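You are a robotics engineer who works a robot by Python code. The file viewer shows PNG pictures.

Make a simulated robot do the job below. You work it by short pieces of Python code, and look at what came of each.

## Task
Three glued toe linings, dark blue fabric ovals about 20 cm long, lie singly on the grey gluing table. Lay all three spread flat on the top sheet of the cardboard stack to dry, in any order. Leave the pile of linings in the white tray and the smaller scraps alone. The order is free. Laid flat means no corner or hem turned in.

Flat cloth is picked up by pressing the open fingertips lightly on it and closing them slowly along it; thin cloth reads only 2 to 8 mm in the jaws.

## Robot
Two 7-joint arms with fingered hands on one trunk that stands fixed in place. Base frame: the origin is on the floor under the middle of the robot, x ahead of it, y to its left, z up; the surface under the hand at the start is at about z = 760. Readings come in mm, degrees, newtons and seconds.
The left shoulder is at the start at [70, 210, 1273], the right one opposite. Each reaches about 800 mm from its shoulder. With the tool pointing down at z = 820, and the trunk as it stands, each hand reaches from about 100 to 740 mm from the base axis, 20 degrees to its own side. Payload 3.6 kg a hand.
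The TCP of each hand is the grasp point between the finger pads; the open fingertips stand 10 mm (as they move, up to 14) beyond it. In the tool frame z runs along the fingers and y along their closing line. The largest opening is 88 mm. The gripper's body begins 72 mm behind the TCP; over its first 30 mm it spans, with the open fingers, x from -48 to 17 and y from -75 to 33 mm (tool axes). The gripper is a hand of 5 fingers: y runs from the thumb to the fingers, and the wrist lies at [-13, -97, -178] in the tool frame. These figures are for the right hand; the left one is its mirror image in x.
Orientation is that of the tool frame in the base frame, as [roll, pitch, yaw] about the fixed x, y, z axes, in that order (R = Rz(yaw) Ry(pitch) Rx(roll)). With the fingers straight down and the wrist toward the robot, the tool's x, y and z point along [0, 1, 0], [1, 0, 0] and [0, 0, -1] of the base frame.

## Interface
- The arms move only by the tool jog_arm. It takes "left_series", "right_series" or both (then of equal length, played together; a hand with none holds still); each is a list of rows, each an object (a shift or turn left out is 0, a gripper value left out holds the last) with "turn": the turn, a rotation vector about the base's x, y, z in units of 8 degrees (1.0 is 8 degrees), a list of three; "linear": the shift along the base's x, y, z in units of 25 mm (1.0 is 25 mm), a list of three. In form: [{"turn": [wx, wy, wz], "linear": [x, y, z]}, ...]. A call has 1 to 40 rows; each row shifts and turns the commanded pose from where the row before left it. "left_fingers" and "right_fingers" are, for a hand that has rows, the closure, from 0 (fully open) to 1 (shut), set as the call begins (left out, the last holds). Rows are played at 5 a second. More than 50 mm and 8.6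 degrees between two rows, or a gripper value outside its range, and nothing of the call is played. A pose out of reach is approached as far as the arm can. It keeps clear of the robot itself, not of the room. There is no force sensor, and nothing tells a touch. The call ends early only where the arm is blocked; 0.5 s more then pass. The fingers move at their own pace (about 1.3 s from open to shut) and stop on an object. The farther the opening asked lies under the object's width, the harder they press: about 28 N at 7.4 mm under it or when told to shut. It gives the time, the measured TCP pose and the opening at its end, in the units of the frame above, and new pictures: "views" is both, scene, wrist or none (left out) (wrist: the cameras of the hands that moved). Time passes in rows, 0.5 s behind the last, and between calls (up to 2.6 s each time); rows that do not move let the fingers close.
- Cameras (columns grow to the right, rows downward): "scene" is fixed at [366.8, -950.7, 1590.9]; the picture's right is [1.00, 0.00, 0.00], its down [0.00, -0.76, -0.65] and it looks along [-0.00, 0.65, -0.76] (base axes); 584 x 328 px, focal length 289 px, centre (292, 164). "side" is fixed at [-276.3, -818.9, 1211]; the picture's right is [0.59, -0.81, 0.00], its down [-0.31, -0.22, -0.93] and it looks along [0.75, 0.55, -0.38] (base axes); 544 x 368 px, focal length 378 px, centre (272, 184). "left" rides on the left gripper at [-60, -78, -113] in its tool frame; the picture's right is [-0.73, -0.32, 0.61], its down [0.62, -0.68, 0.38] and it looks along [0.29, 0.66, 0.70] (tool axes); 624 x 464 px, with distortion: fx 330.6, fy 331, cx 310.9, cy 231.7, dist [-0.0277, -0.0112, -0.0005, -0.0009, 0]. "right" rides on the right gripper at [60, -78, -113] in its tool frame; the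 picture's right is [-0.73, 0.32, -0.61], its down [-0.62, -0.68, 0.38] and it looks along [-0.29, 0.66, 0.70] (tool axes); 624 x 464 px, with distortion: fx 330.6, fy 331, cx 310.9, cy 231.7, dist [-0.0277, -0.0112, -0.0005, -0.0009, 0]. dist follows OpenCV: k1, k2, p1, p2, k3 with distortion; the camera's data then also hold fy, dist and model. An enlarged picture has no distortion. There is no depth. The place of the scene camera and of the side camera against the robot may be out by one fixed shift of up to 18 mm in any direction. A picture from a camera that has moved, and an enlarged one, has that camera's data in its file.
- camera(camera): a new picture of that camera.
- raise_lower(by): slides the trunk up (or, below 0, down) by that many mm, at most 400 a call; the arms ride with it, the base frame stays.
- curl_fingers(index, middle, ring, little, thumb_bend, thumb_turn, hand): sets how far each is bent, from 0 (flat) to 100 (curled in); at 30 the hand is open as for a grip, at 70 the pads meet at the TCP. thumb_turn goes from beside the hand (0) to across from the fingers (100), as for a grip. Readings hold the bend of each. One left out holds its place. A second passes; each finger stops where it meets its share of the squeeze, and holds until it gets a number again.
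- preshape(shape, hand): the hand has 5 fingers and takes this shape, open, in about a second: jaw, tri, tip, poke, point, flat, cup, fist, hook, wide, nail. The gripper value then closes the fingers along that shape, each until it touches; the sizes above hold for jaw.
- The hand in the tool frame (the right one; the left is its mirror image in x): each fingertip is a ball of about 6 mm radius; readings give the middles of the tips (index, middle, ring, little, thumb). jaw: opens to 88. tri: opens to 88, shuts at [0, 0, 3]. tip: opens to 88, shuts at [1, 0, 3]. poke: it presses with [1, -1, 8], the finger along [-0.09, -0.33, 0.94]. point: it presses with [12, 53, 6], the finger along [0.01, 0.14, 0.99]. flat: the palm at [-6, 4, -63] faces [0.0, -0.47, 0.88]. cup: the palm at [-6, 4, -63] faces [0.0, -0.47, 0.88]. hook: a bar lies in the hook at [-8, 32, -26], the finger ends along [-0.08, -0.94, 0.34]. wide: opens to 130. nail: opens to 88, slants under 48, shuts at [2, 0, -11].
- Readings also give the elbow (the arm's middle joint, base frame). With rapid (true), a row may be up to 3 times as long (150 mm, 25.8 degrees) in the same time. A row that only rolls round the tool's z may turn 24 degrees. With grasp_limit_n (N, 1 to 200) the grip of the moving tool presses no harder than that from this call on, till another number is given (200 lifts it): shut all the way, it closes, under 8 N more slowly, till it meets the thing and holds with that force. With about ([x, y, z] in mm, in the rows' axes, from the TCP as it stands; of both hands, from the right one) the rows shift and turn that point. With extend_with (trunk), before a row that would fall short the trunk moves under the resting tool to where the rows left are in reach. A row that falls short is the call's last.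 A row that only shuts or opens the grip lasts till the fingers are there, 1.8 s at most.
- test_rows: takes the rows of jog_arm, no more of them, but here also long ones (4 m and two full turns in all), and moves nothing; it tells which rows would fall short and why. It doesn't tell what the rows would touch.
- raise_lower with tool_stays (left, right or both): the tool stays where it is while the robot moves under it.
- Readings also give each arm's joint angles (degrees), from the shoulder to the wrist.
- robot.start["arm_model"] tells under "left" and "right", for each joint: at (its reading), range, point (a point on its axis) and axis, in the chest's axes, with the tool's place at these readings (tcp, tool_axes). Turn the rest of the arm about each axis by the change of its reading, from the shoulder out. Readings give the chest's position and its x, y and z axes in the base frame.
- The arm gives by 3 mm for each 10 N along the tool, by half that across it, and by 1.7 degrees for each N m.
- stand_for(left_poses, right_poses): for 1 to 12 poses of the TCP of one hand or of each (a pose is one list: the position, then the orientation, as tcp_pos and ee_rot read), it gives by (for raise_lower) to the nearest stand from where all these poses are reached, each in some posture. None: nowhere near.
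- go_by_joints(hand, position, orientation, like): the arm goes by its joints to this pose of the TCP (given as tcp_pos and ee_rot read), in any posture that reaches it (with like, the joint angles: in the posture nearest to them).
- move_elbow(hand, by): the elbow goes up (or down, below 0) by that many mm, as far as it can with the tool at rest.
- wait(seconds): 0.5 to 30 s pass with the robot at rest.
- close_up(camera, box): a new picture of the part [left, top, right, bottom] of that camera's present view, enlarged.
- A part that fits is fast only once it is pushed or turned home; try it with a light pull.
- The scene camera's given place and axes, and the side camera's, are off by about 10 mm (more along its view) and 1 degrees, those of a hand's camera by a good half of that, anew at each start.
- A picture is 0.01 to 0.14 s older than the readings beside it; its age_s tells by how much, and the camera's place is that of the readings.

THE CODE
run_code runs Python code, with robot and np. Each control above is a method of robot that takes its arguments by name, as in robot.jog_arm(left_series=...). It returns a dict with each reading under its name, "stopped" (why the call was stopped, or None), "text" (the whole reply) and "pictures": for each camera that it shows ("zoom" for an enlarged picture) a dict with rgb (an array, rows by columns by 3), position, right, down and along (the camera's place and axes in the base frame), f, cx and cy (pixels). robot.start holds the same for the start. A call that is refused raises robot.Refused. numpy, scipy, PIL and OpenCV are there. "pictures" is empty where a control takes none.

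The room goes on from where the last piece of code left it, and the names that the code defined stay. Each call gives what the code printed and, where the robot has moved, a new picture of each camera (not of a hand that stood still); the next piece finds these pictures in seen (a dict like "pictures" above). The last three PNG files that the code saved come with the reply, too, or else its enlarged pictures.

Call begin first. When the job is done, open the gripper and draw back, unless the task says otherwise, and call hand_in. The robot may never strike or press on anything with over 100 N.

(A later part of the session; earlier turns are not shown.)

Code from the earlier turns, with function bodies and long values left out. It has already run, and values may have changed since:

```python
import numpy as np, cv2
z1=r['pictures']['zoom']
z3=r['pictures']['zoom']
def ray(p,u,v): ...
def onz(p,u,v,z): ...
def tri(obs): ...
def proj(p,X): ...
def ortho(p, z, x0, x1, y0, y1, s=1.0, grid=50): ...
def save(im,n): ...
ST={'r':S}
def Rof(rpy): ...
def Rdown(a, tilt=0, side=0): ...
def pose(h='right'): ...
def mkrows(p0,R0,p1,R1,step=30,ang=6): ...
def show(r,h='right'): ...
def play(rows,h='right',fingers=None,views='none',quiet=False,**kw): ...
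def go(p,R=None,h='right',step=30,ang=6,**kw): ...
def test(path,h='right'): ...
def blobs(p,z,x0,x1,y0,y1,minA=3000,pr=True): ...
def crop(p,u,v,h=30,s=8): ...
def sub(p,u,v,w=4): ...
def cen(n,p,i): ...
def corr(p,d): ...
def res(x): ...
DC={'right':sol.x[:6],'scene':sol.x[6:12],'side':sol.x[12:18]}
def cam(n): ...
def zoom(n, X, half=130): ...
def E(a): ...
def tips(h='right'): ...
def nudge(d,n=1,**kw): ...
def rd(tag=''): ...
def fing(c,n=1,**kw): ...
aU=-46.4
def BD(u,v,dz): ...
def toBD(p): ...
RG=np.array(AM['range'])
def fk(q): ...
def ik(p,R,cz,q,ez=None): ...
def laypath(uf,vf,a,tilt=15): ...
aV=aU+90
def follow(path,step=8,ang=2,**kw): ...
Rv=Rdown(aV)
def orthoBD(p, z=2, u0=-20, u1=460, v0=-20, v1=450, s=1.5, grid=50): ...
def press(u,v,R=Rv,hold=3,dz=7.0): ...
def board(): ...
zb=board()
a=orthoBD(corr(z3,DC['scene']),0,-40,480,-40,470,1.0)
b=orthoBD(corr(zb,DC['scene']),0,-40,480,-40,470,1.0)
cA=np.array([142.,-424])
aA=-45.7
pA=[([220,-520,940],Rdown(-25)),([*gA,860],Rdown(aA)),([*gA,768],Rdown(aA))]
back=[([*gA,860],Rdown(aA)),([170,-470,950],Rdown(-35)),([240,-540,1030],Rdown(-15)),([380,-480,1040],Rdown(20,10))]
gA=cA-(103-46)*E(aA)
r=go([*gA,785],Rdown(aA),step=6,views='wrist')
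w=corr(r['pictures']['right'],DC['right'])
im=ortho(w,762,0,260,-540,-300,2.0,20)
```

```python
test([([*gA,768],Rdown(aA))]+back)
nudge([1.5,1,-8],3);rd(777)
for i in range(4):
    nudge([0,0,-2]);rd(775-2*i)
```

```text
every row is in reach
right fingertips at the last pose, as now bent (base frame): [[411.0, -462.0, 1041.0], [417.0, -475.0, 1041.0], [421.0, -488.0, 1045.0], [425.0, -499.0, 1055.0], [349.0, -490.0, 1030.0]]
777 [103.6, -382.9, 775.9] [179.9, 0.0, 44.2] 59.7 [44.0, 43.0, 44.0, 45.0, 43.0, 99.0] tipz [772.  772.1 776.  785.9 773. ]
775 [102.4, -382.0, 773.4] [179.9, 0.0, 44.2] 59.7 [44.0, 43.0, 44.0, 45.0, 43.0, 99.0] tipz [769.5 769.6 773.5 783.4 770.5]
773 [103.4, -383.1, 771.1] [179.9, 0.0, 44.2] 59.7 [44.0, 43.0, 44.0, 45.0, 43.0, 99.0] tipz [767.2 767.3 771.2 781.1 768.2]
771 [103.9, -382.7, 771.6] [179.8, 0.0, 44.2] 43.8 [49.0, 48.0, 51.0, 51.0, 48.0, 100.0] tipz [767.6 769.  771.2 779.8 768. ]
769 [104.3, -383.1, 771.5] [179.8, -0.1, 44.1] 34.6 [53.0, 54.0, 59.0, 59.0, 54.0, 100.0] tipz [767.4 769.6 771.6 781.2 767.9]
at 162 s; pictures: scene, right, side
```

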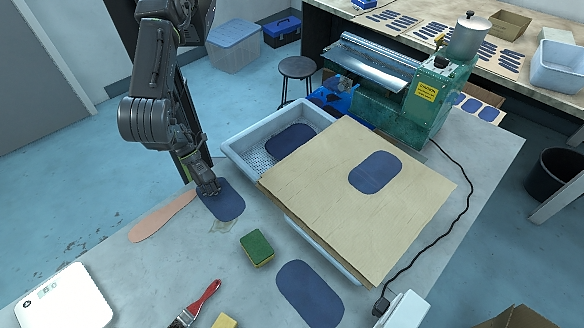

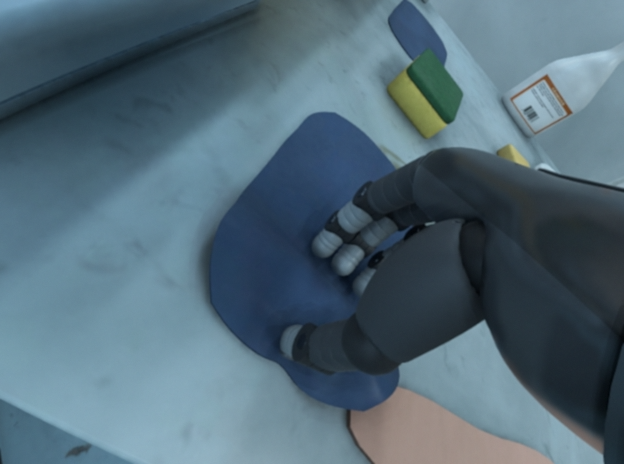

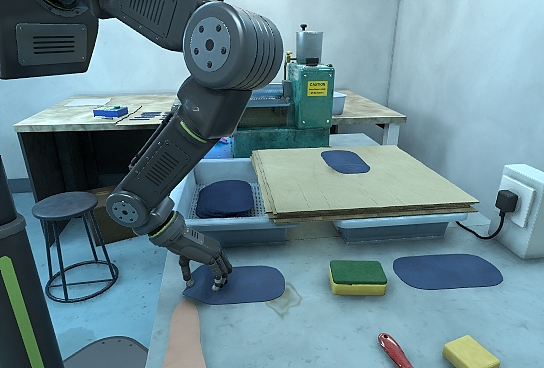

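```python
for c in [0.68,0.8,0.9,1.0]:
    fing(c,2);rd(c)
fing(1.0,3);rd()
print(ST['r']['right_fingertips'])
s1=zoom('side',[*gA,790],120)['rgb']
nudge([0,0,40],8);rd()
s2=zoom('side',[*gA,790],120)['rgb']
save(np.vstack([s1,s2]),'s.png')
```

```text
0.68 [104.9, -382.3, 770.0] [179.7, -0.1, 44.1] 22.0 [62.0, 61.0, 65.0, 65.0, 59.0, 100.0] tipz [765.9 766.9 770.7 779.9 768.8]
0.8 [104.8, -381.6, 769.9] [179.8, -0.1, 44.1] 14.9 [68.0, 66.0, 68.0, 68.0, 64.0, 100.0] tipz [767.7 768.2 769.2 780.2 769.6]
0.9 [104.6, -381.5, 769.5] [179.9, -0.1, 44.1] 12.2 [70.0, 69.0, 70.0, 70.0, 65.0, 100.0] tipz [767.7 766.8 769.9 778.7 769.1]
1.0 [104.6, -381.5, 769.9] [179.8, -0.2, 44.1] 10.5 [70.0, 70.0, 70.0, 70.0, 66.0, 100.0] tipz [768.1 768.1 769.6 779.1 769.5]
 [104.6, -381.5, 769.9] [179.8, -0.2, 44.1] 10.3 [70.0, 70.0, 70.0, 70.0, 66.0, 100.0] tipz [768.1 768.1 769.6 779.1 769.5]
[[4.1, 8.0, 1.8], [-8.5, 8.0, 1.8], [-22.4, 5.1, 0.2], [-36.2, 6.7, -9.3], [1.0, -5.8, 0.4]]
 [102.5, -382.9, 807.1] [180.0, -0.1, 44.1] 7.1 [69.0, 70.0, 71.0, 71.0, 67.0, 100.0] tipz [803.6 804.9 807.2 816.4 805.9]
at 169 s; pictures: scene, right, side, s.png
```

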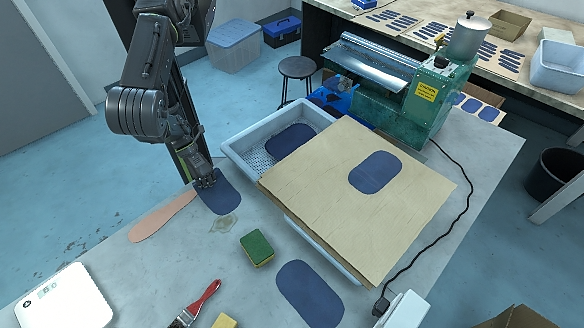

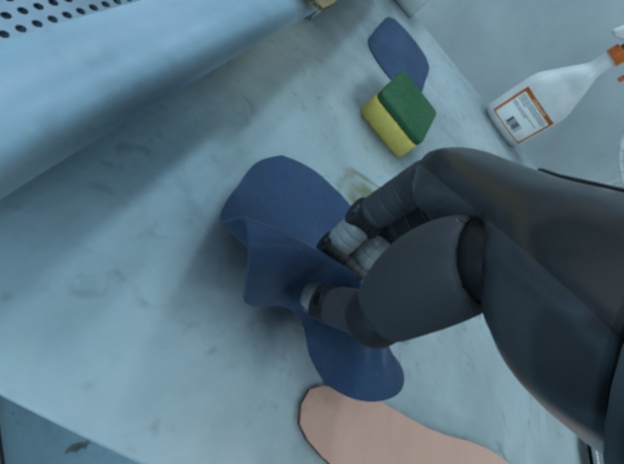

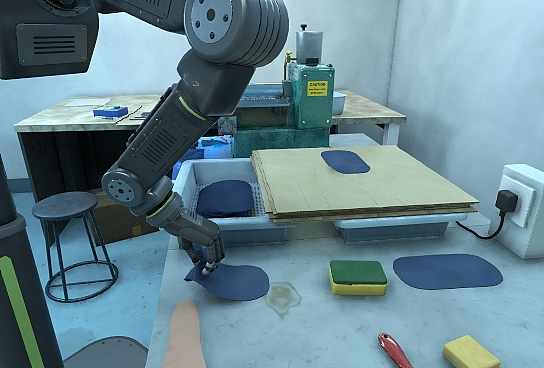

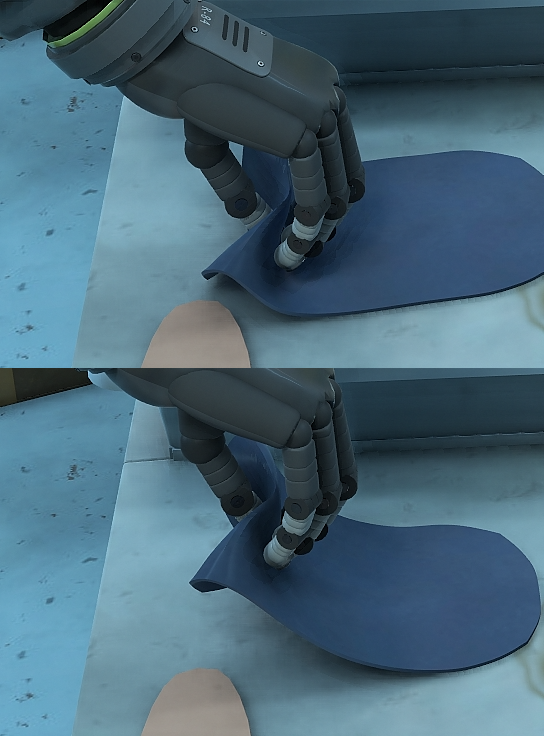

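```python
lp=laypath(88,225,aV)
test(back+lp)
follow(back[:2],step=10,ang=3); rd()
follow(back[2:],step=15,ang=3); rd()
test(lp)
```

```text
every row is in reach
right fingertips at the last pose, as now bent (base frame): [[499.0, -323.0, 872.0], [508.0, -334.0, 873.0], [515.0, -347.0, 875.0], [525.0, -355.0, 885.0], [494.0, -335.0, 874.0]]
t 173.5 right [171.9, -470.5, 950.2] [-179.9, -0.1, 54.8] w 7.1 J [10.6, 121.4, -93.3, 139.1, -34.0, -44.3, 152.2] elb [45.1, -485.6, 1411.1] chest [0.6, 0.1, 1280.7] stopped None
 [171.9, -470.5, 950.2] [-179.9, -0.1, 54.8] 7.1 [69.0, 70.0, 71.0, 71.0, 67.0, 100.0] tipz [946.7 948.  950.3 959.5 949. ]
t 178.9 right [380.4, -479.2, 1042.7] [170.0, 0.3, 110.4] w 7.0 J [51.0, 111.5, -78.5, 111.4, -44.1, 21.5, 126.1] elb [7.2, -504.7, 1336.8] chest [1.8, -1.7, 1277.9] stopped None
 [380.4, -479.2, 1042.7] [170.0, 0.3, 110.4] 7.0 [69.0, 70.0, 71.0, 71.0, 67.0, 100.0] tipz [1040.7 1041.7 1043.4 1052.9 1040.8]
every row is in reach
right fingertips at the last pose, as now bent (base frame): [[498.0, -323.0, 870.0], [507.0, -334.0, 871.0], [514.0, -347.0, 873.0], [524.0, -355.0, 883.0], [492.0, -334.0, 872.0]]
at 179 s; pictures: scene, right, side
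```

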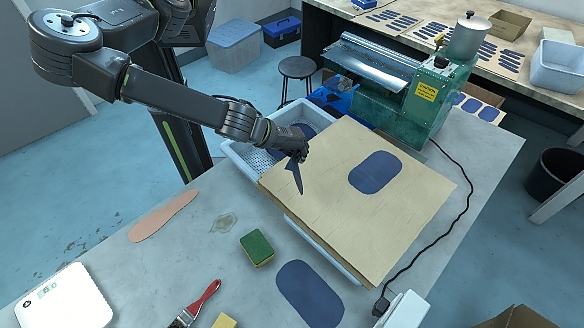

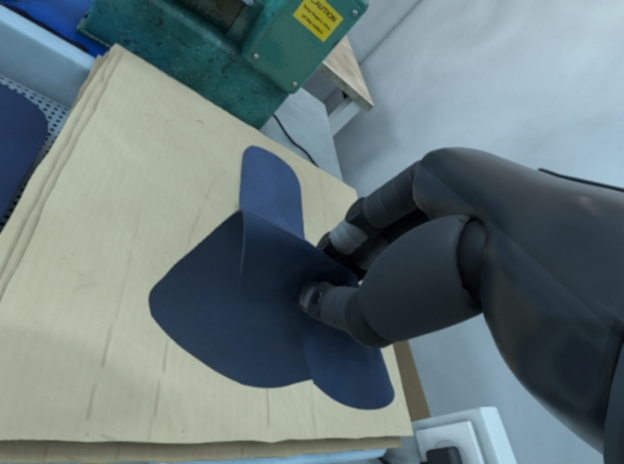

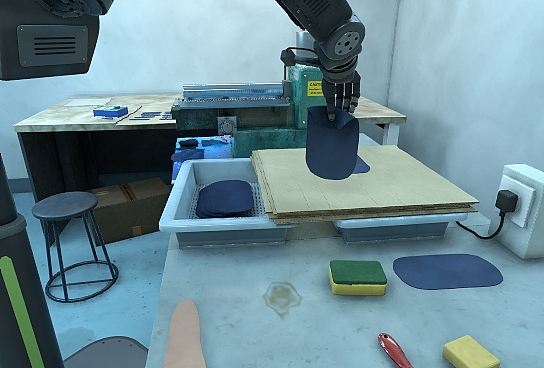

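```python
lp=laypath(84,225,aV)
go(*lp[0],step=15,ang=3)
go(*lp[1],step=8,ang=3)
follow(lp[2:6]+[(BD(84,222,34),Rv)])
p,_=pose()
save(zoom('scene',p+[20,20,-30],200)['rgb'],'t.png'); save(zoom('side',p+[0,0,-20],130)['rgb'],'s.png')
```

```text
t 184.8 right [596.9, -233.3, 1022.3] [164.9, 0.1, 133.0] w 7.0 J [51.3, 55.8, -55.3, 90.5, -92.7, 41.6, 156.9] elb [230.7, -451.2, 1172.4] chest [3.7, -0.2, 1280.8] stopped None
t 186.3 right [594.4, -233.1, 1000.8] [165.1, -0.1, 134.1] w 7.0 J [49.1, 55.0, -55.4, 88.9, -91.2, 40.0, 153.2] elb [231.1, -449.0, 1166.0] chest [3.5, -0.3, 1280.8] stopped None
t 192.4 right [491.6, -331.9, 890.7] [179.8, 0.1, 133.4] w 7.0 J [35.3, 67.1, -58.2, 91.4, -89.0, 37.5, 145.4] elb [167.0, -482.4, 1173.7] chest [2.9, 0.1, 1281.3] stopped None
at 192 s; pictures: scene, right, side, t.png, s.png
```

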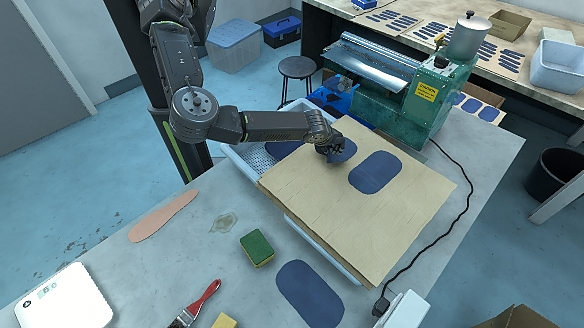

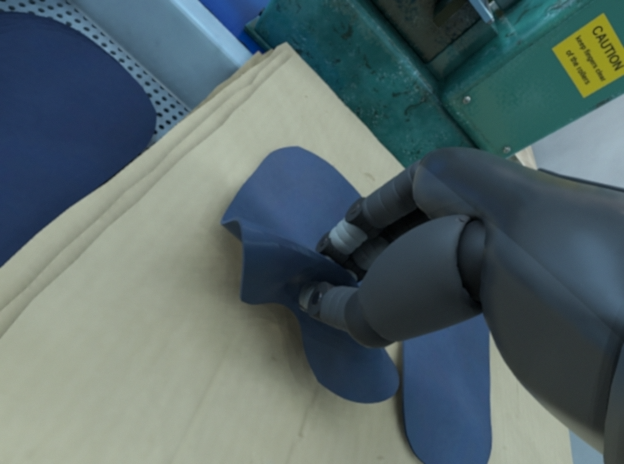

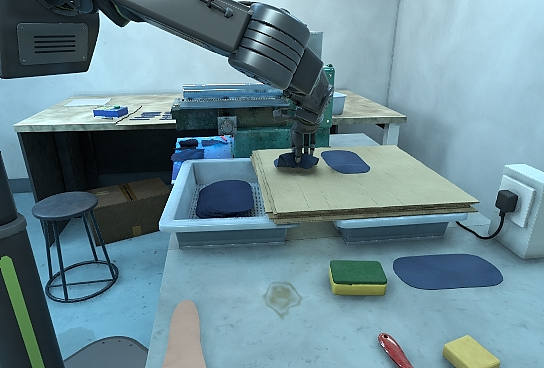

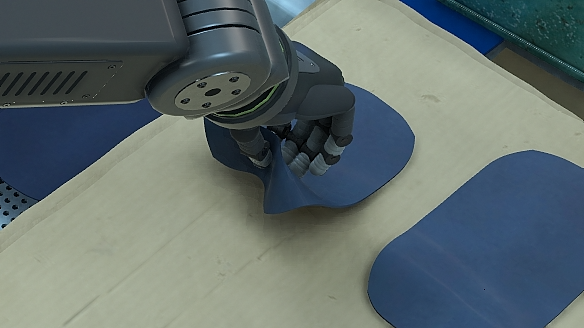

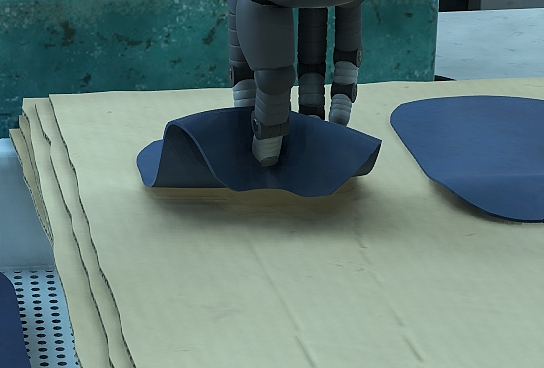

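```python
follow([(BD(84,226,17),Rv)],step=5,quiet=True);rd()
follow([(BD(84,226,10.5),Rv)],step=2,quiet=True);rd()
ims=[]
for c in [0.8,0.66,0.52,0.4,0.3]:
    fing(c,2,grasp_limit_n=200);rd(c)
    if c in (0.52,0.3): ims.append(zoom('side',BD(84,240,5),110)['rgb'])
save(np.vstack(ims),'s.png')
```

```text
[494.2, -329.1, 870.6] [179.8, 0.0, 133.4] 7.0 [69.0, 70.0, 71.0, 71.0, 67.0, 100.0] tipz [867.1 868.4 870.7 880.  869.4]
 [493.6, -328.4, 867.1] [-179.5, 0.2, 133.9] 7.0 [69.0, 70.0, 71.0, 71.0, 67.0, 100.0] tipz [863.5 864.9 867.3 876.6 865.9]
0.8 [493.6, -328.5, 867.0] [-179.5, 0.2, 133.9] 16.9 [62.0, 62.0, 62.0, 62.0, 62.0, 100.0] tipz [864.6 863.5 866.2 876.9 864.3]
0.66 [493.6, -328.4, 866.9] [-179.5, 0.2, 133.9] 29.9 [56.0, 57.0, 57.0, 56.0, 56.0, 100.0] tipz [863.8 864.2 866.7 876.8 863.9]
0.52 [493.6, -328.5, 866.9] [-179.5, 0.2, 133.9] 41.5 [51.0, 51.0, 51.0, 51.0, 51.0, 100.0] tipz [863.7 864.  866.5 876.4 864.7]
0.4 [493.7, -328.4, 866.9] [-179.5, 0.2, 133.9] 53.4 [46.0, 45.0, 46.0, 46.0, 46.0, 100.0] tipz [863.1 863.8 866.7 877.  864.7]
0.3 [493.5, -328.5, 866.9] [-179.5, 0.2, 133.9] 61.8 [42.0, 41.0, 42.0, 43.0, 42.0, 99.0] tipz [863.6 863.  867.  877.4 864.1]
at 201 s; pictures: scene, right, side, s.png
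```

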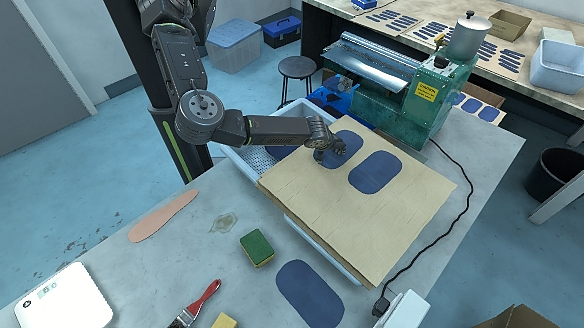

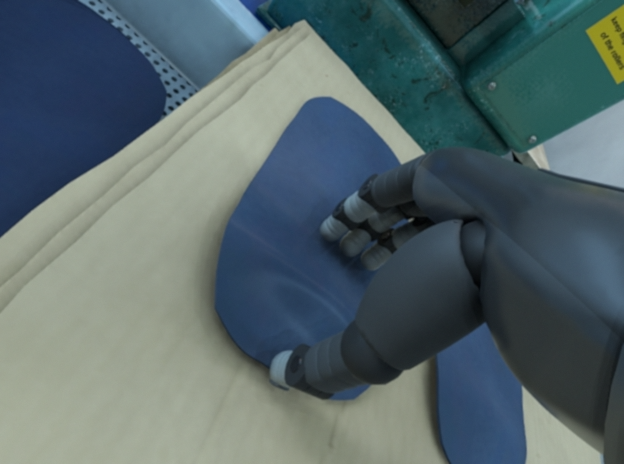

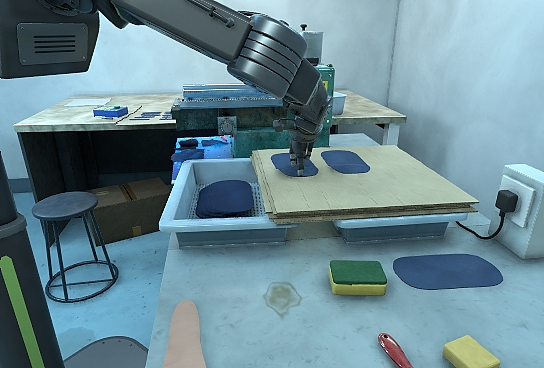

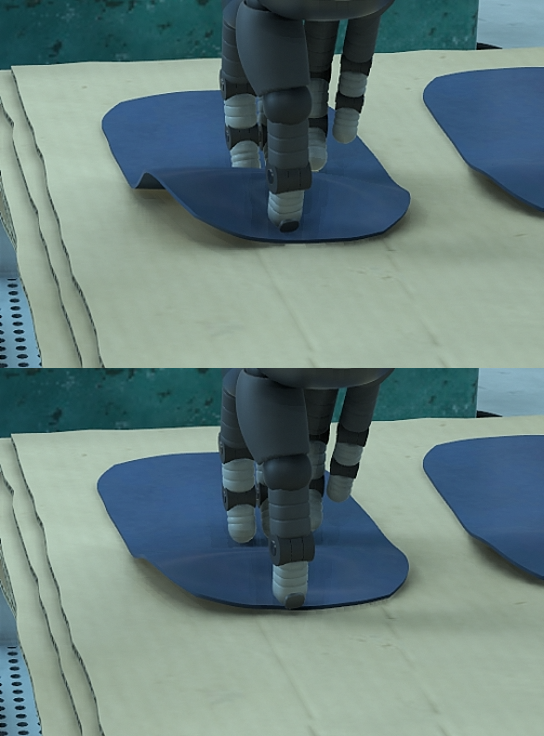

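```python
nudge([0,0,30],5)
go(BD(60,110,110),Rv,step=20)
def look(uc,vc,hu=180,hv=130,s=1.5,side=130):
    zs=zoom('side',BD(uc,vc-30,0),side); zc=zoom('scene',BD(uc,vc,0),max(hu,hv)*1.35)
    save(np.hstack([orthoBD(z,0,uc-hu,uc+hu,vc-hv,vc+hv,s,20) for z in (zs,zc)]),'o.png'); save(zs['rgb'],'s.png')
    return zs,zc
zs,zc=look(155,290,160,130,1.7,170)
```

```text
t 204.0 right [398.0, -394.5, 966.6] [-179.9, -0.1, 133.8] w 61.5 J [27.7, 94.3, -56.9, 108.9, -65.0, 31.1, 131.0] elb [88.4, -515.0, 1288.0] chest [1.4, -0.5, 1280.8] stopped None
at 204 s; pictures: scene, right, side, o.png, s.png
```

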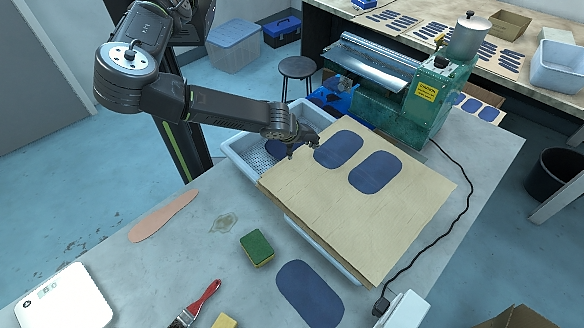

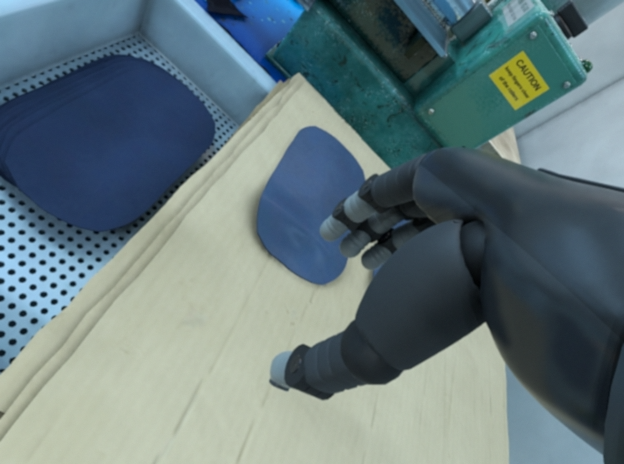

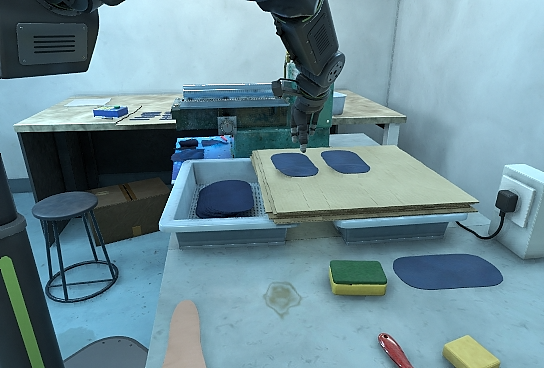

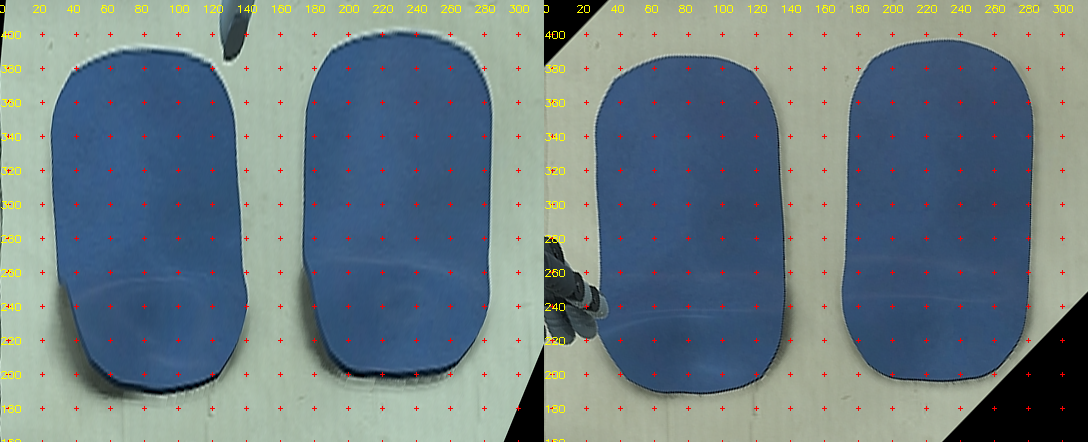

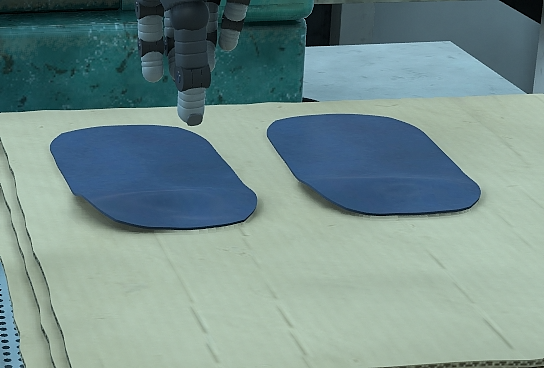

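```python
for u,v in ((106,197),(74,195),(44,189)): press(u,v,hold=2,dz=8)
go(BD(60,110,110),Rv,step=20)
zs,zc=look(155,290,160,130,1.7,170)
```

```text
press [487.9, -366.5, 865.7] [179.7, 0.5, 133.7] 61.6 [42.0, 42.0, 42.0, 42.0, 42.0, 99.0] tipz [862.9 862.9 866.4 876.9 862.4]
press [466.3, -343.1, 865.0] [179.6, 0.3, 133.3] 61.0 [43.0, 43.0, 42.0, 42.0, 42.0, 99.0] tipz [861.3 862.2 865.7 876.1 861.6]
press [440.6, -325.2, 865.0] [179.8, 0.1, 133.3] 61.2 [42.0, 42.0, 42.0, 42.0, 42.0, 99.0] tipz [861.7 862.4 865.5 875.9 861.8]
t 227.2 right [394.4, -392.3, 965.6] [179.8, 0.5, 133.7] w 61.7 J [29.8, 95.0, -59.4, 109.9, -65.1, 29.9, 130.9] elb [79.8, -517.3, 1290.8] chest [1.1, -0.5, 1279.5] stopped None
at 227 s; pictures: scene, side, o.png, s.png
```

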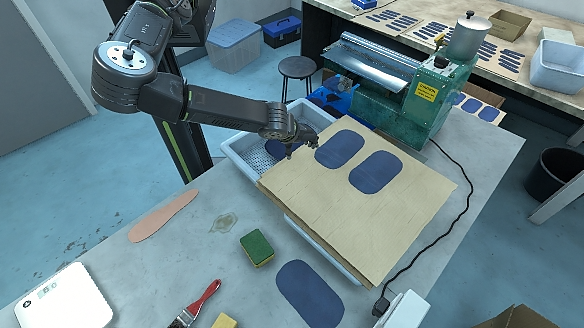

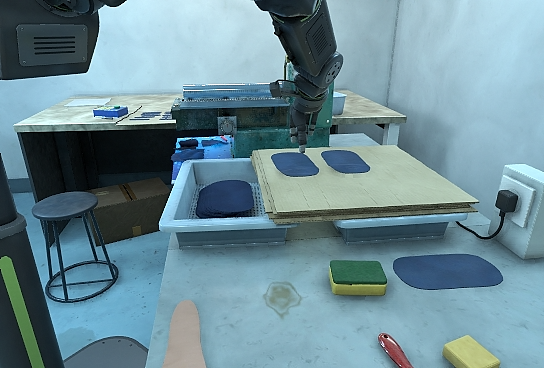

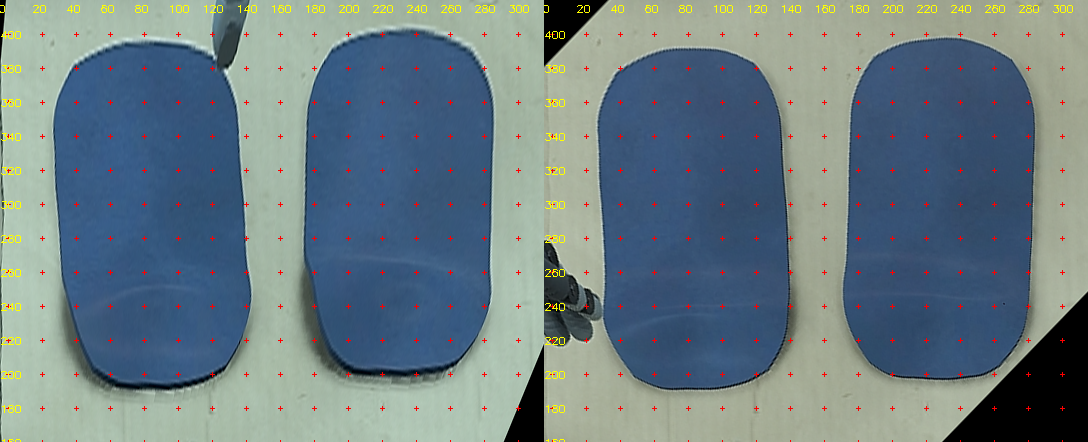

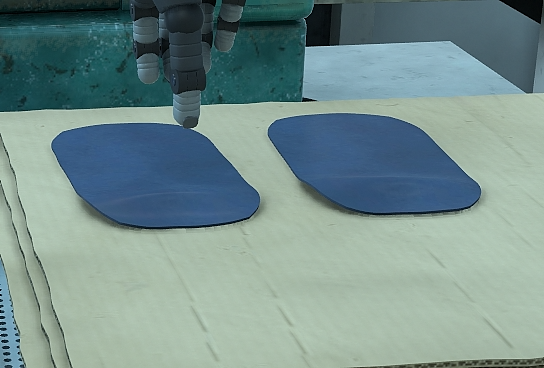

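```python
go([400,-560,990],Rdown(0))
r=robot.raise_lower(by=-100,tool_stays='right'); ST['r']=r; show(r)
cC=np.array([418.,-728]);aC=-47
gC=cC-(103-46)*E(aC);print(gC,toBD(gC))
pC=[([380,-680,960],Rdown(-40)),([*gC,880],Rdown(aC)),([*gC,768],Rdown(aC))]
backC=[([*gC,820],Rdown(aC)),([gC[0]+5,gC[1]-15,930],Rdown(aC)),([gC[0]+5,gC[1]-15,1030],Rdown(aC))]
lpC=laypath(150,95,aU)
test(pC+backC+lpC)
p,R=pose(); cpos=p+R.apply([60,-78,-113]); print(cpos)
z=zoom('side',cpos,120); im=z['rgb'].copy()
for d in ([0,0,0],[0,25,0],[0,0,-25]):
    u,v=proj(z,cpos+np.array(d))[0]; cv2.circle(im,(int(u),int(v)),3,(255,0,0),-1)
save(im,'s.png')
```

```text
t 229.7 right [400.0, -561.4, 987.9] [-179.9, -0.3, 90.1] w 61.7 J [25.3, 103.6, -59.5, 95.6, -65.6, 19.7, 161.6] elb [63.0, -512.6, 1323.9] chest [1.0, 0.3, 1275.5] stopped None
t 231.8 right [400.1, -561.9, 988.7] [-179.9, -0.2, 90.2] w 61.7 J [30.8, 112.1, -53.1, 99.2, -62.5, 31.7, 163.5] elb [38.0, -502.6, 1269.1] chest [1.9, -0.4, 1179.7] stopped None
[ 379.12609348 -686.31283901] [ 263.  -103.9]
right hand would fall short: row 6 (row 6: joint 1 at its end (1 is at the shoulder); short by 14.0 mm and 0.0 degrees; another posture of the arm reaches the last pose; with extend_with the robot looks for a place from which the rows are in reach)
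right fingertips at the last pose, as now bent (base frame): [[474.0, -490.0, 871.0], [464.0, -500.0, 871.0], [454.0, -509.0, 874.0], [446.0, -518.0, 885.0], [420.0, -440.0, 871.0]]
[ 322.08975562 -502.56722885 1102.04471333]
at 232 s; pictures: scene, right, left, side, s.png
```

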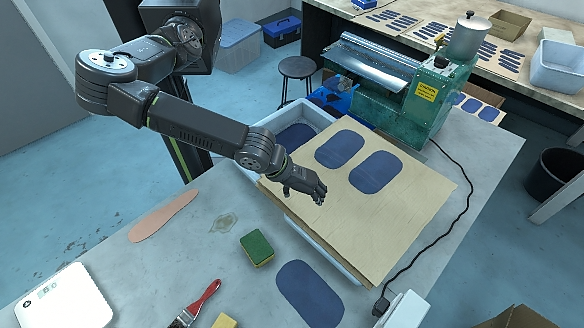

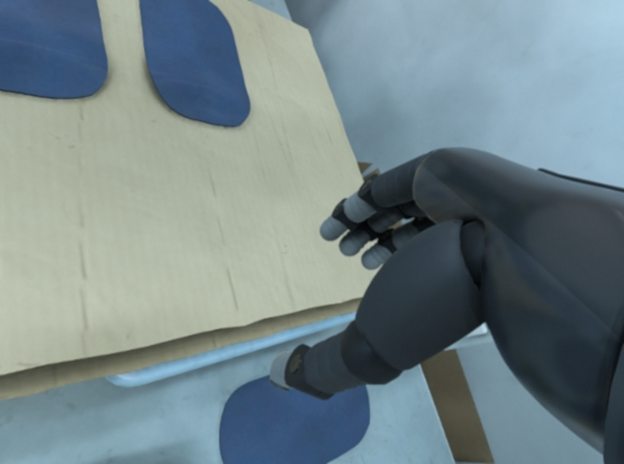

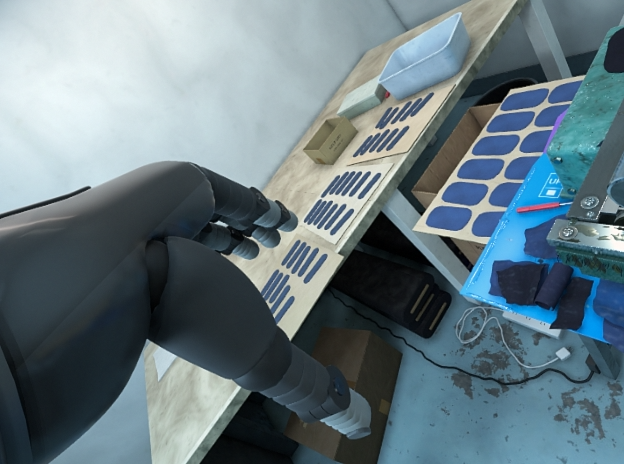

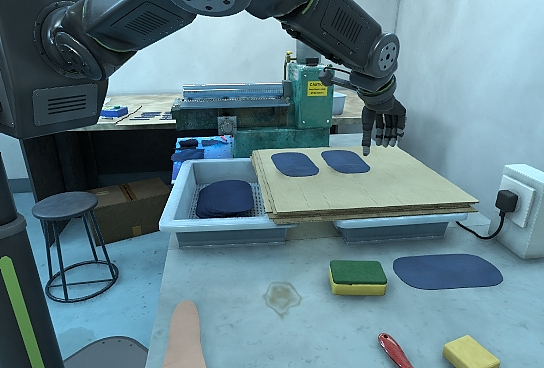

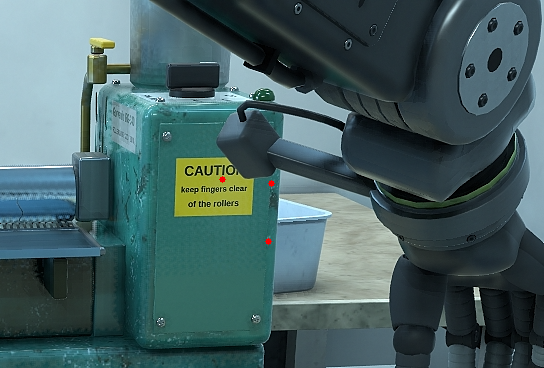

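```python
follow([([385,-680,970],Rdown(-35)),([*gC,900],Rdown(aC))],step=25,ang=5,fingers=0.35)
q=np.array(ST['r']['right_joint angles']);cz=ST['r']['chest position'][2]
for ez in (1240,1200,1160,1120):
    x,e,el=ik(np.array([*gC,768]),Rdown(aC),cz,q,ez);print(ez,x.round(0),round(e,1),el.round(0))
test(pC[2:]+backC+lpC)
```

```text
t 234.5 right [378.3, -689.0, 899.7] [-179.7, -0.2, 42.8] w 58.0 J [-33.2, 123.8, -38.2, 83.2, -13.6, 0.1, 173.5] elb [173.7, -473.2, 1297.3] chest [2.8, -0.5, 1179.0] stopped None
1240 [-66. 106.  -0.  72.  26.  -9. 120.] 14.4 [ 158. -503. 1188.]
1200 [-66. 106.  -0.  72.  27.  -9. 120.] 14.4 [ 158. -504. 1188.]
1160 [-66. 106.   0.  72.  27.  -9. 119.] 14.4 [ 157. -504. 1187.]
1120 [-66. 106.   0.  72.  28.  -9. 119.] 14.4 [ 157. -504. 1187.]
every row is in reach
right fingertips at the last pose, as now bent (base frame): [[473.0, -486.0, 872.0], [463.0, -496.0, 872.0], [453.0, -506.0, 875.0], [444.0, -515.0, 885.0], [422.0, -439.0, 872.0]]
at 235 s; pictures: scene, right, side
```

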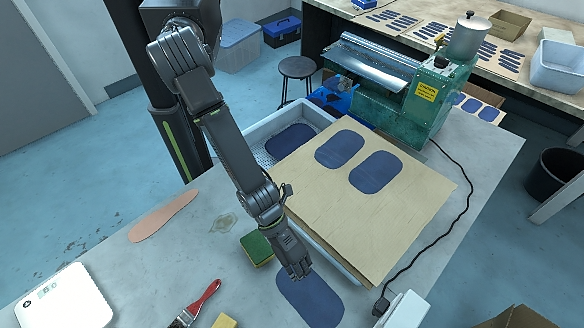

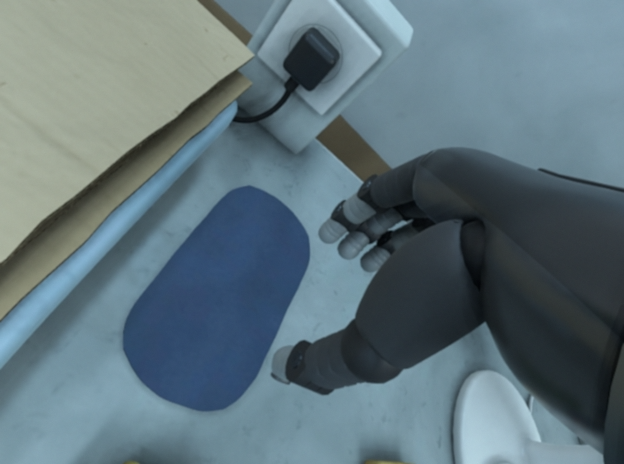

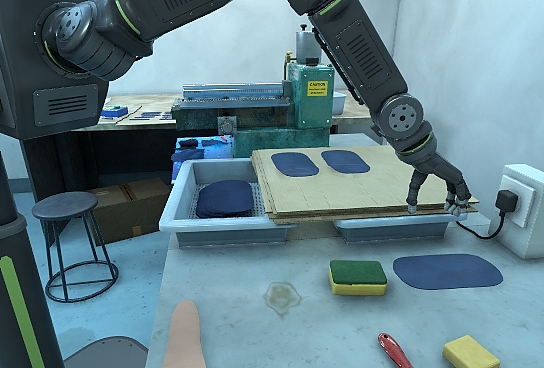

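```python
for cz in (1179,1130,1080,1030,980):
    for z in (768,900,1030):
        out=[]
        for q in ([-33,124,-38,83,-13,0,170],[20,90,-70,70,-40,-30,170],[60,100,-110,70,30,-30,100],[90,90,-140,70,10,-20,100]):
            x,e,el=ik(np.array([*gC,z]),Rdown(aC),cz,np.array(q,float))
            m=np.minimum(x-RG[:,0],RG[:,1]-x).min()
            out.append('%s e%.0f m%.0f ez%.0f'%(x.round(0).astype(int),e,m,el[2]))
        print(cz,z,' | '.join(out))
w=corr(seen['right'],DC['right']); blobs(w,762,280,560,-860,-600)
```

```text
1179 768 [-66 106   0  72  27  -9 120] e14 m0 ez1188 | [ 32  84 -75  67  58 -20  63] e0 m61 ez1132 | [  64   83 -112   67   58  -17   69] e0 m35 ez1143 | [  91   80 -147   67   55  -13   81] e0 m0 ez1157
1179 900 [-35 124 -37  83 -11   0 172] e0 m0 ez1294 | [ 28 100 -59  83  72 -32  52] e0 m47 ez1213 | [ 71  98 -94  83  67 -39  48] e0 m42 ez1184 | [ 101  100 -118   83   64  -43   45] e0 m29 ez1161
1179 1030 [-18 137 -47  86 -10  14 172] e0 m0 ez1372 | [-18 137 -47  86 -10  14 172] e0 m0 ez1372 | [ 80 102 -78  86  72 -61  35] e0 m20 ez1193 | [ 112  102 -101   86   65  -68   33] e0 m13 ez1161
1130 768 [-56 116 -19  74 -12  -5 171] e0 m1 ez1178 | [ 25  90 -64  74  62 -25  60] e0 m56 ez1115 | [  66   90 -104   74   62  -25   59] e0 m43 ez1114 | [  96   91 -134   74   62  -25   59] e0 m13 ez1113
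1130 900 [-27 129 -43  85 -11   4 172] e0 m0 ez1279 | [-27 129 -43  85 -11   4 172] e0 m0 ez1279 | [ 74 101 -88  85  70 -47  43] e0 m34 ez1141 | [ 105  102 -111   85   65  -53   39] e0 m28 ez1111
1130 1030 [-15 141 -49  84  -9  20 172] e0 m0 ez1343 | [-15 141 -49  84  -9  20 172] e0 m0 ez1343 | [ 84 101 -72  84  71 -71  32] e0 m10 ez1143 | [117 100 -97  84  65 -77  29] e0 m4 ez1116
1080 768 [-42 120 -31  80 -12  -2 171] e0 m1 ez1170 | [ 24  97 -59  80  68 -28  56] e0 m50 ez1098 | [ 69  96 -98  80  65 -33  52] e0 m48 ez1078 | [  99   97 -123   80   63  -36   49] e0 m24 ez1063
1080 900 [-21 134 -46  86 -10  10 172] e0 m0 ez1257 | [-21 134 -46  86 -10  10 172] e0 m0 ez1257 | [ 77 102 -81  86  71 -56  38] e0 m25 ez1093 | [ 109  103 -105   86   65  -62   35] e0 m19 ez1061
1080 1030 [-12 144 -49  81  -9  28 172] e0 m0 ez1308 | [-12 144 -49  81  -9  28 172] e0 m0 ez1308 | [ 91  97 -67  81  68 -81  27] e0 m0 ez1092 | [ 91  97 -67  81  68 -81  27] e0 m0 ez1092
1030 768 [-32 125 -39  84 -11   1 172] e0 m0 ez1157 | [ 31 102 -60  84  73 -34  50] e0 m45 ez1070 | [ 72 100 -92  84  68 -41  46] e0 m40 ez1037 | [ 102  101 -115   84   64  -47   43] e0 m32 ez1012
1030 900 [-17 138 -48  85 -10  16 172] e0 m0 ez1231 | [-17 138 -48  85 -10  16 172] e0 m0 ez1231 | [ 81 102 -75  85  72 -65  34] e0 m16 ez1044 | [ 114  102 -100   85   65  -71   31] e0 m10 ez1013
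1030 1030 [-11 147 -49  75  -8  36 172] e0 m0 ez1268 | [-11 147 -49  75  -8  36 172] e0 m0 ez1268 | [ 37 101 -15  75  76 -81  26] e0 m0 ez1087 | [ 37 101 -15  75  76 -81  26] e0 m0 ez1087
980 768 [-25 131 -44  86 -11   6 172] e0 m0 ez1140 | [-25 131 -44  86 -11   6 172] e0 m0 ez1140 | [ 75 102 -85  86  70 -50  41] e0 m31 ez992 | [ 106  103 -108   86   65  -56   38] e0 m25 ez961
980 900 [-13 142 -49  83  -9  23 172] e0 m0 ez1199 | [-13 142 -49  83  -9  23 172] e0 m0 ez1199 | [ 86 100 -69  83  70 -75  30] e0 m6 ez993 | [120  99 -96  83  65 -80  28] e0 m1 ez969
980 1030 [-10 147 -47  67  -9  46 172] e4 m0 ez1220 | [-10 147 -47  67  -9  46 172] e4 m0 ez1220 | [ 14 118 -11  68 100 -70  23] e0 m11 ez1123 | [ 14 118 -10  68  99 -71  23] e0 m10 ez1121
  c [ 417.4 -727.6] th -47.9 A 20030 L 206 W 109
at 235 s; pictures: none, as the robot has not moved
```

```python
go([*gC,930],Rdown(aC))
r=robot.move_elbow(hand='right',by=-90); ST['r']=r; show(r)
test(pC[1:]+backC+lpC)
```

```text
t 235.5 right [380.3, -684.5, 929.6] [179.5, -0.1, 42.7] w 58.0 J [-28.4, 127.3, -41.7, 86.0, -12.3, 1.1, 173.2] elb [167.6, -465.5, 1318.3] chest [2.5, -0.4, 1179.0] stopped None
t 237.8 right [378.2, -684.6, 930.9] [179.6, -0.1, 43.0] w 58.1 J [-54.9, 145.5, -53.4, 86.2, 102.2, 27.8, 87.3] elb [275.2, -403.2, 1301.4] chest [1.9, -0.9, 1178.7] stopped None
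right hand would fall short: row 3, 9 (row 3: joint 1 at its end (1 is at the shoulder); short by 23.0 mm and 0.0 degrees; another posture of the arm reaches the last pose; with extend_with the robot looks for a place from which the rows are in reach)
right fingertips at the last pose, as now bent (base frame): [[474.0, -488.0, 871.0], [464.0, -498.0, 871.0], [454.0, -507.0, 874.0], [445.0, -517.0, 884.0], [423.0, -441.0, 871.0]]
at 238 s; pictures: scene, right, side
```

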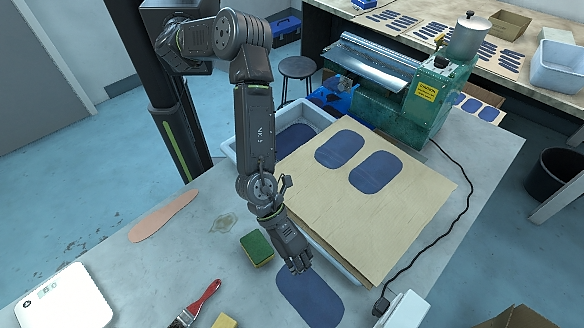

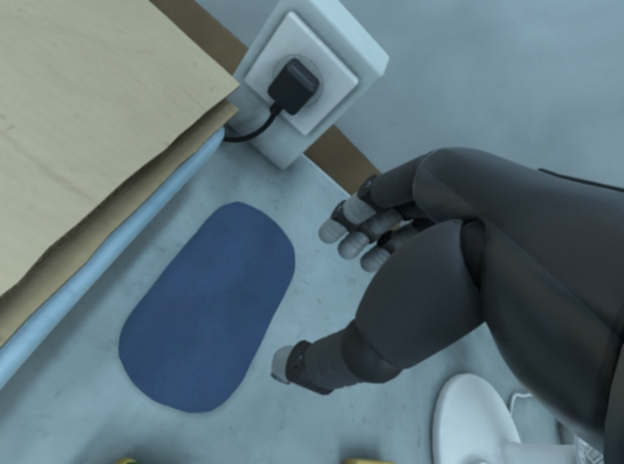

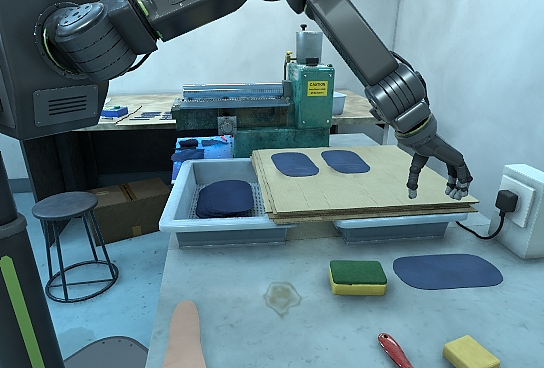

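```python
q=np.array(ST['r']['right_joint angles']);cz=ST['r']['chest position'][2]
pT=np.array([gC[0],gC[1]+10,1000.])
qa,e,_=ik(pT,Rdown(aC),cz,q);print(qa.round(0),e)
qb,e,el=ik(pT,Rdown(aC),cz,np.array([35,105,-58,86,76,-45,45.]));print(qb.round(0),e,el)
for s in np.linspace(0,1,9):
    t,M,pts=fk(qa+(qb-qa)*s);print((t+[2,0,cz]).round(0),M[:,2].round(2),(pts[3]+[2,0,cz]).round(0))
test([(pT,Rdown(aC))])
```

```text
[-39. 147. -55.  89.  75.  21. 105.] 0.00019786012779783406
[ 38. 108. -55.  89.  79. -45.  44.] 6.267064872997476e-06 [  39.38366875 -508.12171923 1244.95689153]
[ 379. -676. 1000.] [-0. -0. -1.] [ 235. -395. 1360.]
[ 364. -704. 1017.] [ 0.05 -0.08 -1.  ] [ 194. -416. 1370.]
[ 349. -724. 1025.] [ 0.07 -0.13 -0.99] [ 155. -434. 1371.]
[ 336. -735. 1025.] [ 0.07 -0.16 -0.99] [ 118. -452. 1362.]
[ 329. -738. 1018.] [ 0.06 -0.15 -0.99] [  87. -467. 1346.]
[ 330. -733. 1009.] [ 0.05 -0.13 -0.99] [  63. -480. 1324.]
[ 340. -721. 1001.] [ 0.04 -0.09 -1.  ] [  46. -492. 1299.]
[ 357. -701.  997.] [ 0.02 -0.05 -1.  ] [  39. -501. 1271.]
[ 379. -676. 1000.] [-0. -0. -1.] [  39. -508. 1245.]
every row is in reach
right fingertips at the last pose, as now bent (base frame): [[408.0, -697.0, 996.0], [398.0, -707.0, 996.0], [387.0, -716.0, 999.0], [379.0, -726.0, 1009.0], [357.0, -649.0, 996.0]]
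at 238 s; pictures: scene, side
```

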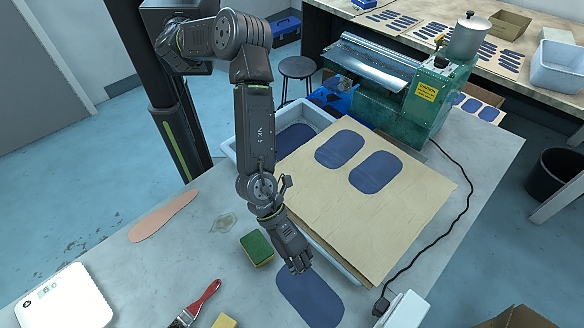

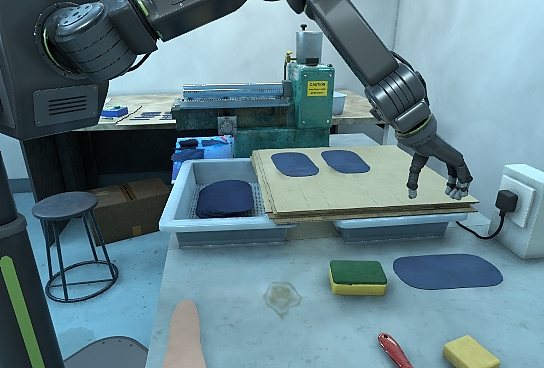

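```python
go(pT,Rdown(aC))
r=robot.go_by_joints(hand='right',position=[float(x) for x in pT],orientation=[180,0,90+aC],like=[float(x) for x in qb]); ST['r']=r; show(r)
test(pC[1:]+backC+lpC)
```

```text
t 239.0 right [380.9, -673.8, 998.0] [179.9, 0.4, 42.9] w 58.1 J [-37.1, 147.2, -54.2, 90.3, 75.2, 18.8, 103.9] elb [231.7, -394.2, 1363.4] chest [2.5, -0.6, 1178.2] stopped None
t 241.5 right [378.7, -677.6, 997.8] [-179.9, 0.1, 43.1] w 58.1 J [37.5, 108.2, -54.6, 89.4, 79.0, -45.3, 44.6] elb [40.2, -510.8, 1245.0] chest [0.8, -0.7, 1178.3] stopped None
every row is in reach
right fingertips at the last pose, as now bent (base frame): [[473.0, -488.0, 874.0], [463.0, -498.0, 874.0], [453.0, -507.0, 877.0], [444.0, -517.0, 887.0], [422.0, -441.0, 874.0]]
at 242 s; pictures: scene, right, side
```

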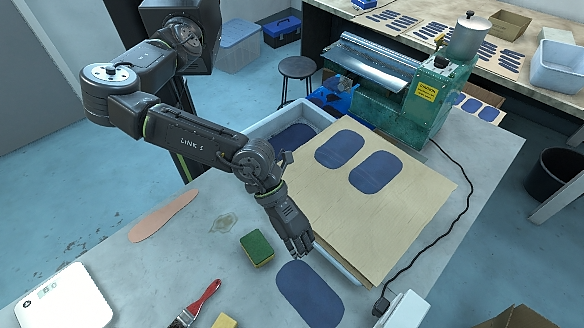

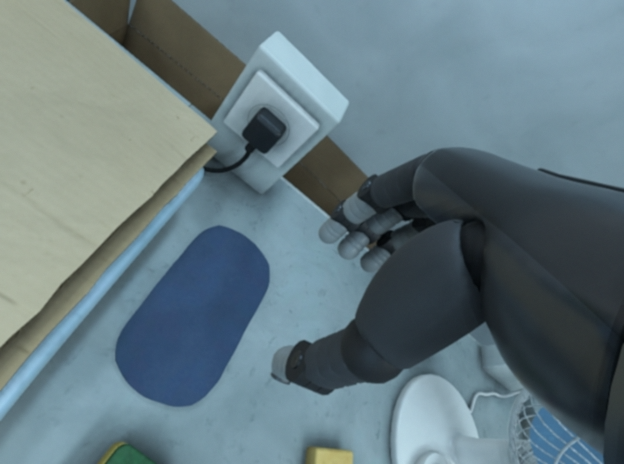

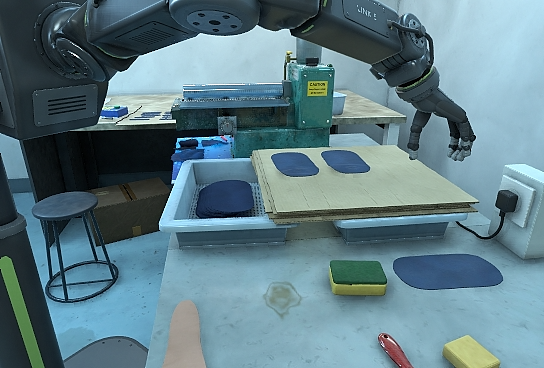

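```python
aC=-47.7; gC=np.array([417.5,-727.7])-(103-46)*E(aC)
go([*gC,880],Rdown(aC),step=20)
go([*gC,810],Rdown(aC),step=12)
r=go([*gC,785],Rdown(aC),step=6,views='wrist')
w=corr(r['pictures']['right'],DC['right']); print(tips())
im=ortho(w,762,280,540,-840,-600,2.0,20)
for t in tips(): cv2.circle(im,(int((t[0]-280)*2),int((-600-t[1])*2)),12,(255,255,0),1)
save(im,'o.png'); save(zoom('side',[*gC,840],200)['rgb'],'s.png')
```

```text
t 243.3 right [381.1, -682.1, 881.8] [-179.9, -0.4, 42.1] w 58.1 J [32.2, 98.5, -64.5, 82.9, 67.1, -31.5, 56.8] elb [70.1, -519.0, 1200.0] chest [0.9, -0.8, 1178.3] stopped None
t 245.1 right [377.0, -690.3, 811.6] [179.9, 0.0, 42.2] w 58.1 J [28.8, 90.4, -68.2, 74.2, 60.5, -24.3, 62.1] elb [88.7, -515.3, 1161.8] chest [1.1, -0.8, 1178.3] stopped None
t 246.6 right [379.8, -683.5, 783.7] [179.9, 0.0, 42.2] w 58.1 J [27.5, 86.9, -68.7, 72.2, 54.8, -23.1, 67.6] elb [97.9, -514.6, 1144.9] chest [1.0, -0.8, 1178.3] stopped None
[[ 406.6 -706.4  780.8]
 [ 396.6 -715.7  780.7]
 [ 386.2 -725.2  783.8]
 [ 377.5 -734.1  793.9]
 [ 356.3 -657.4  780.7]]
at 247 s; pictures: scene, right, side, o.png, s.png
```

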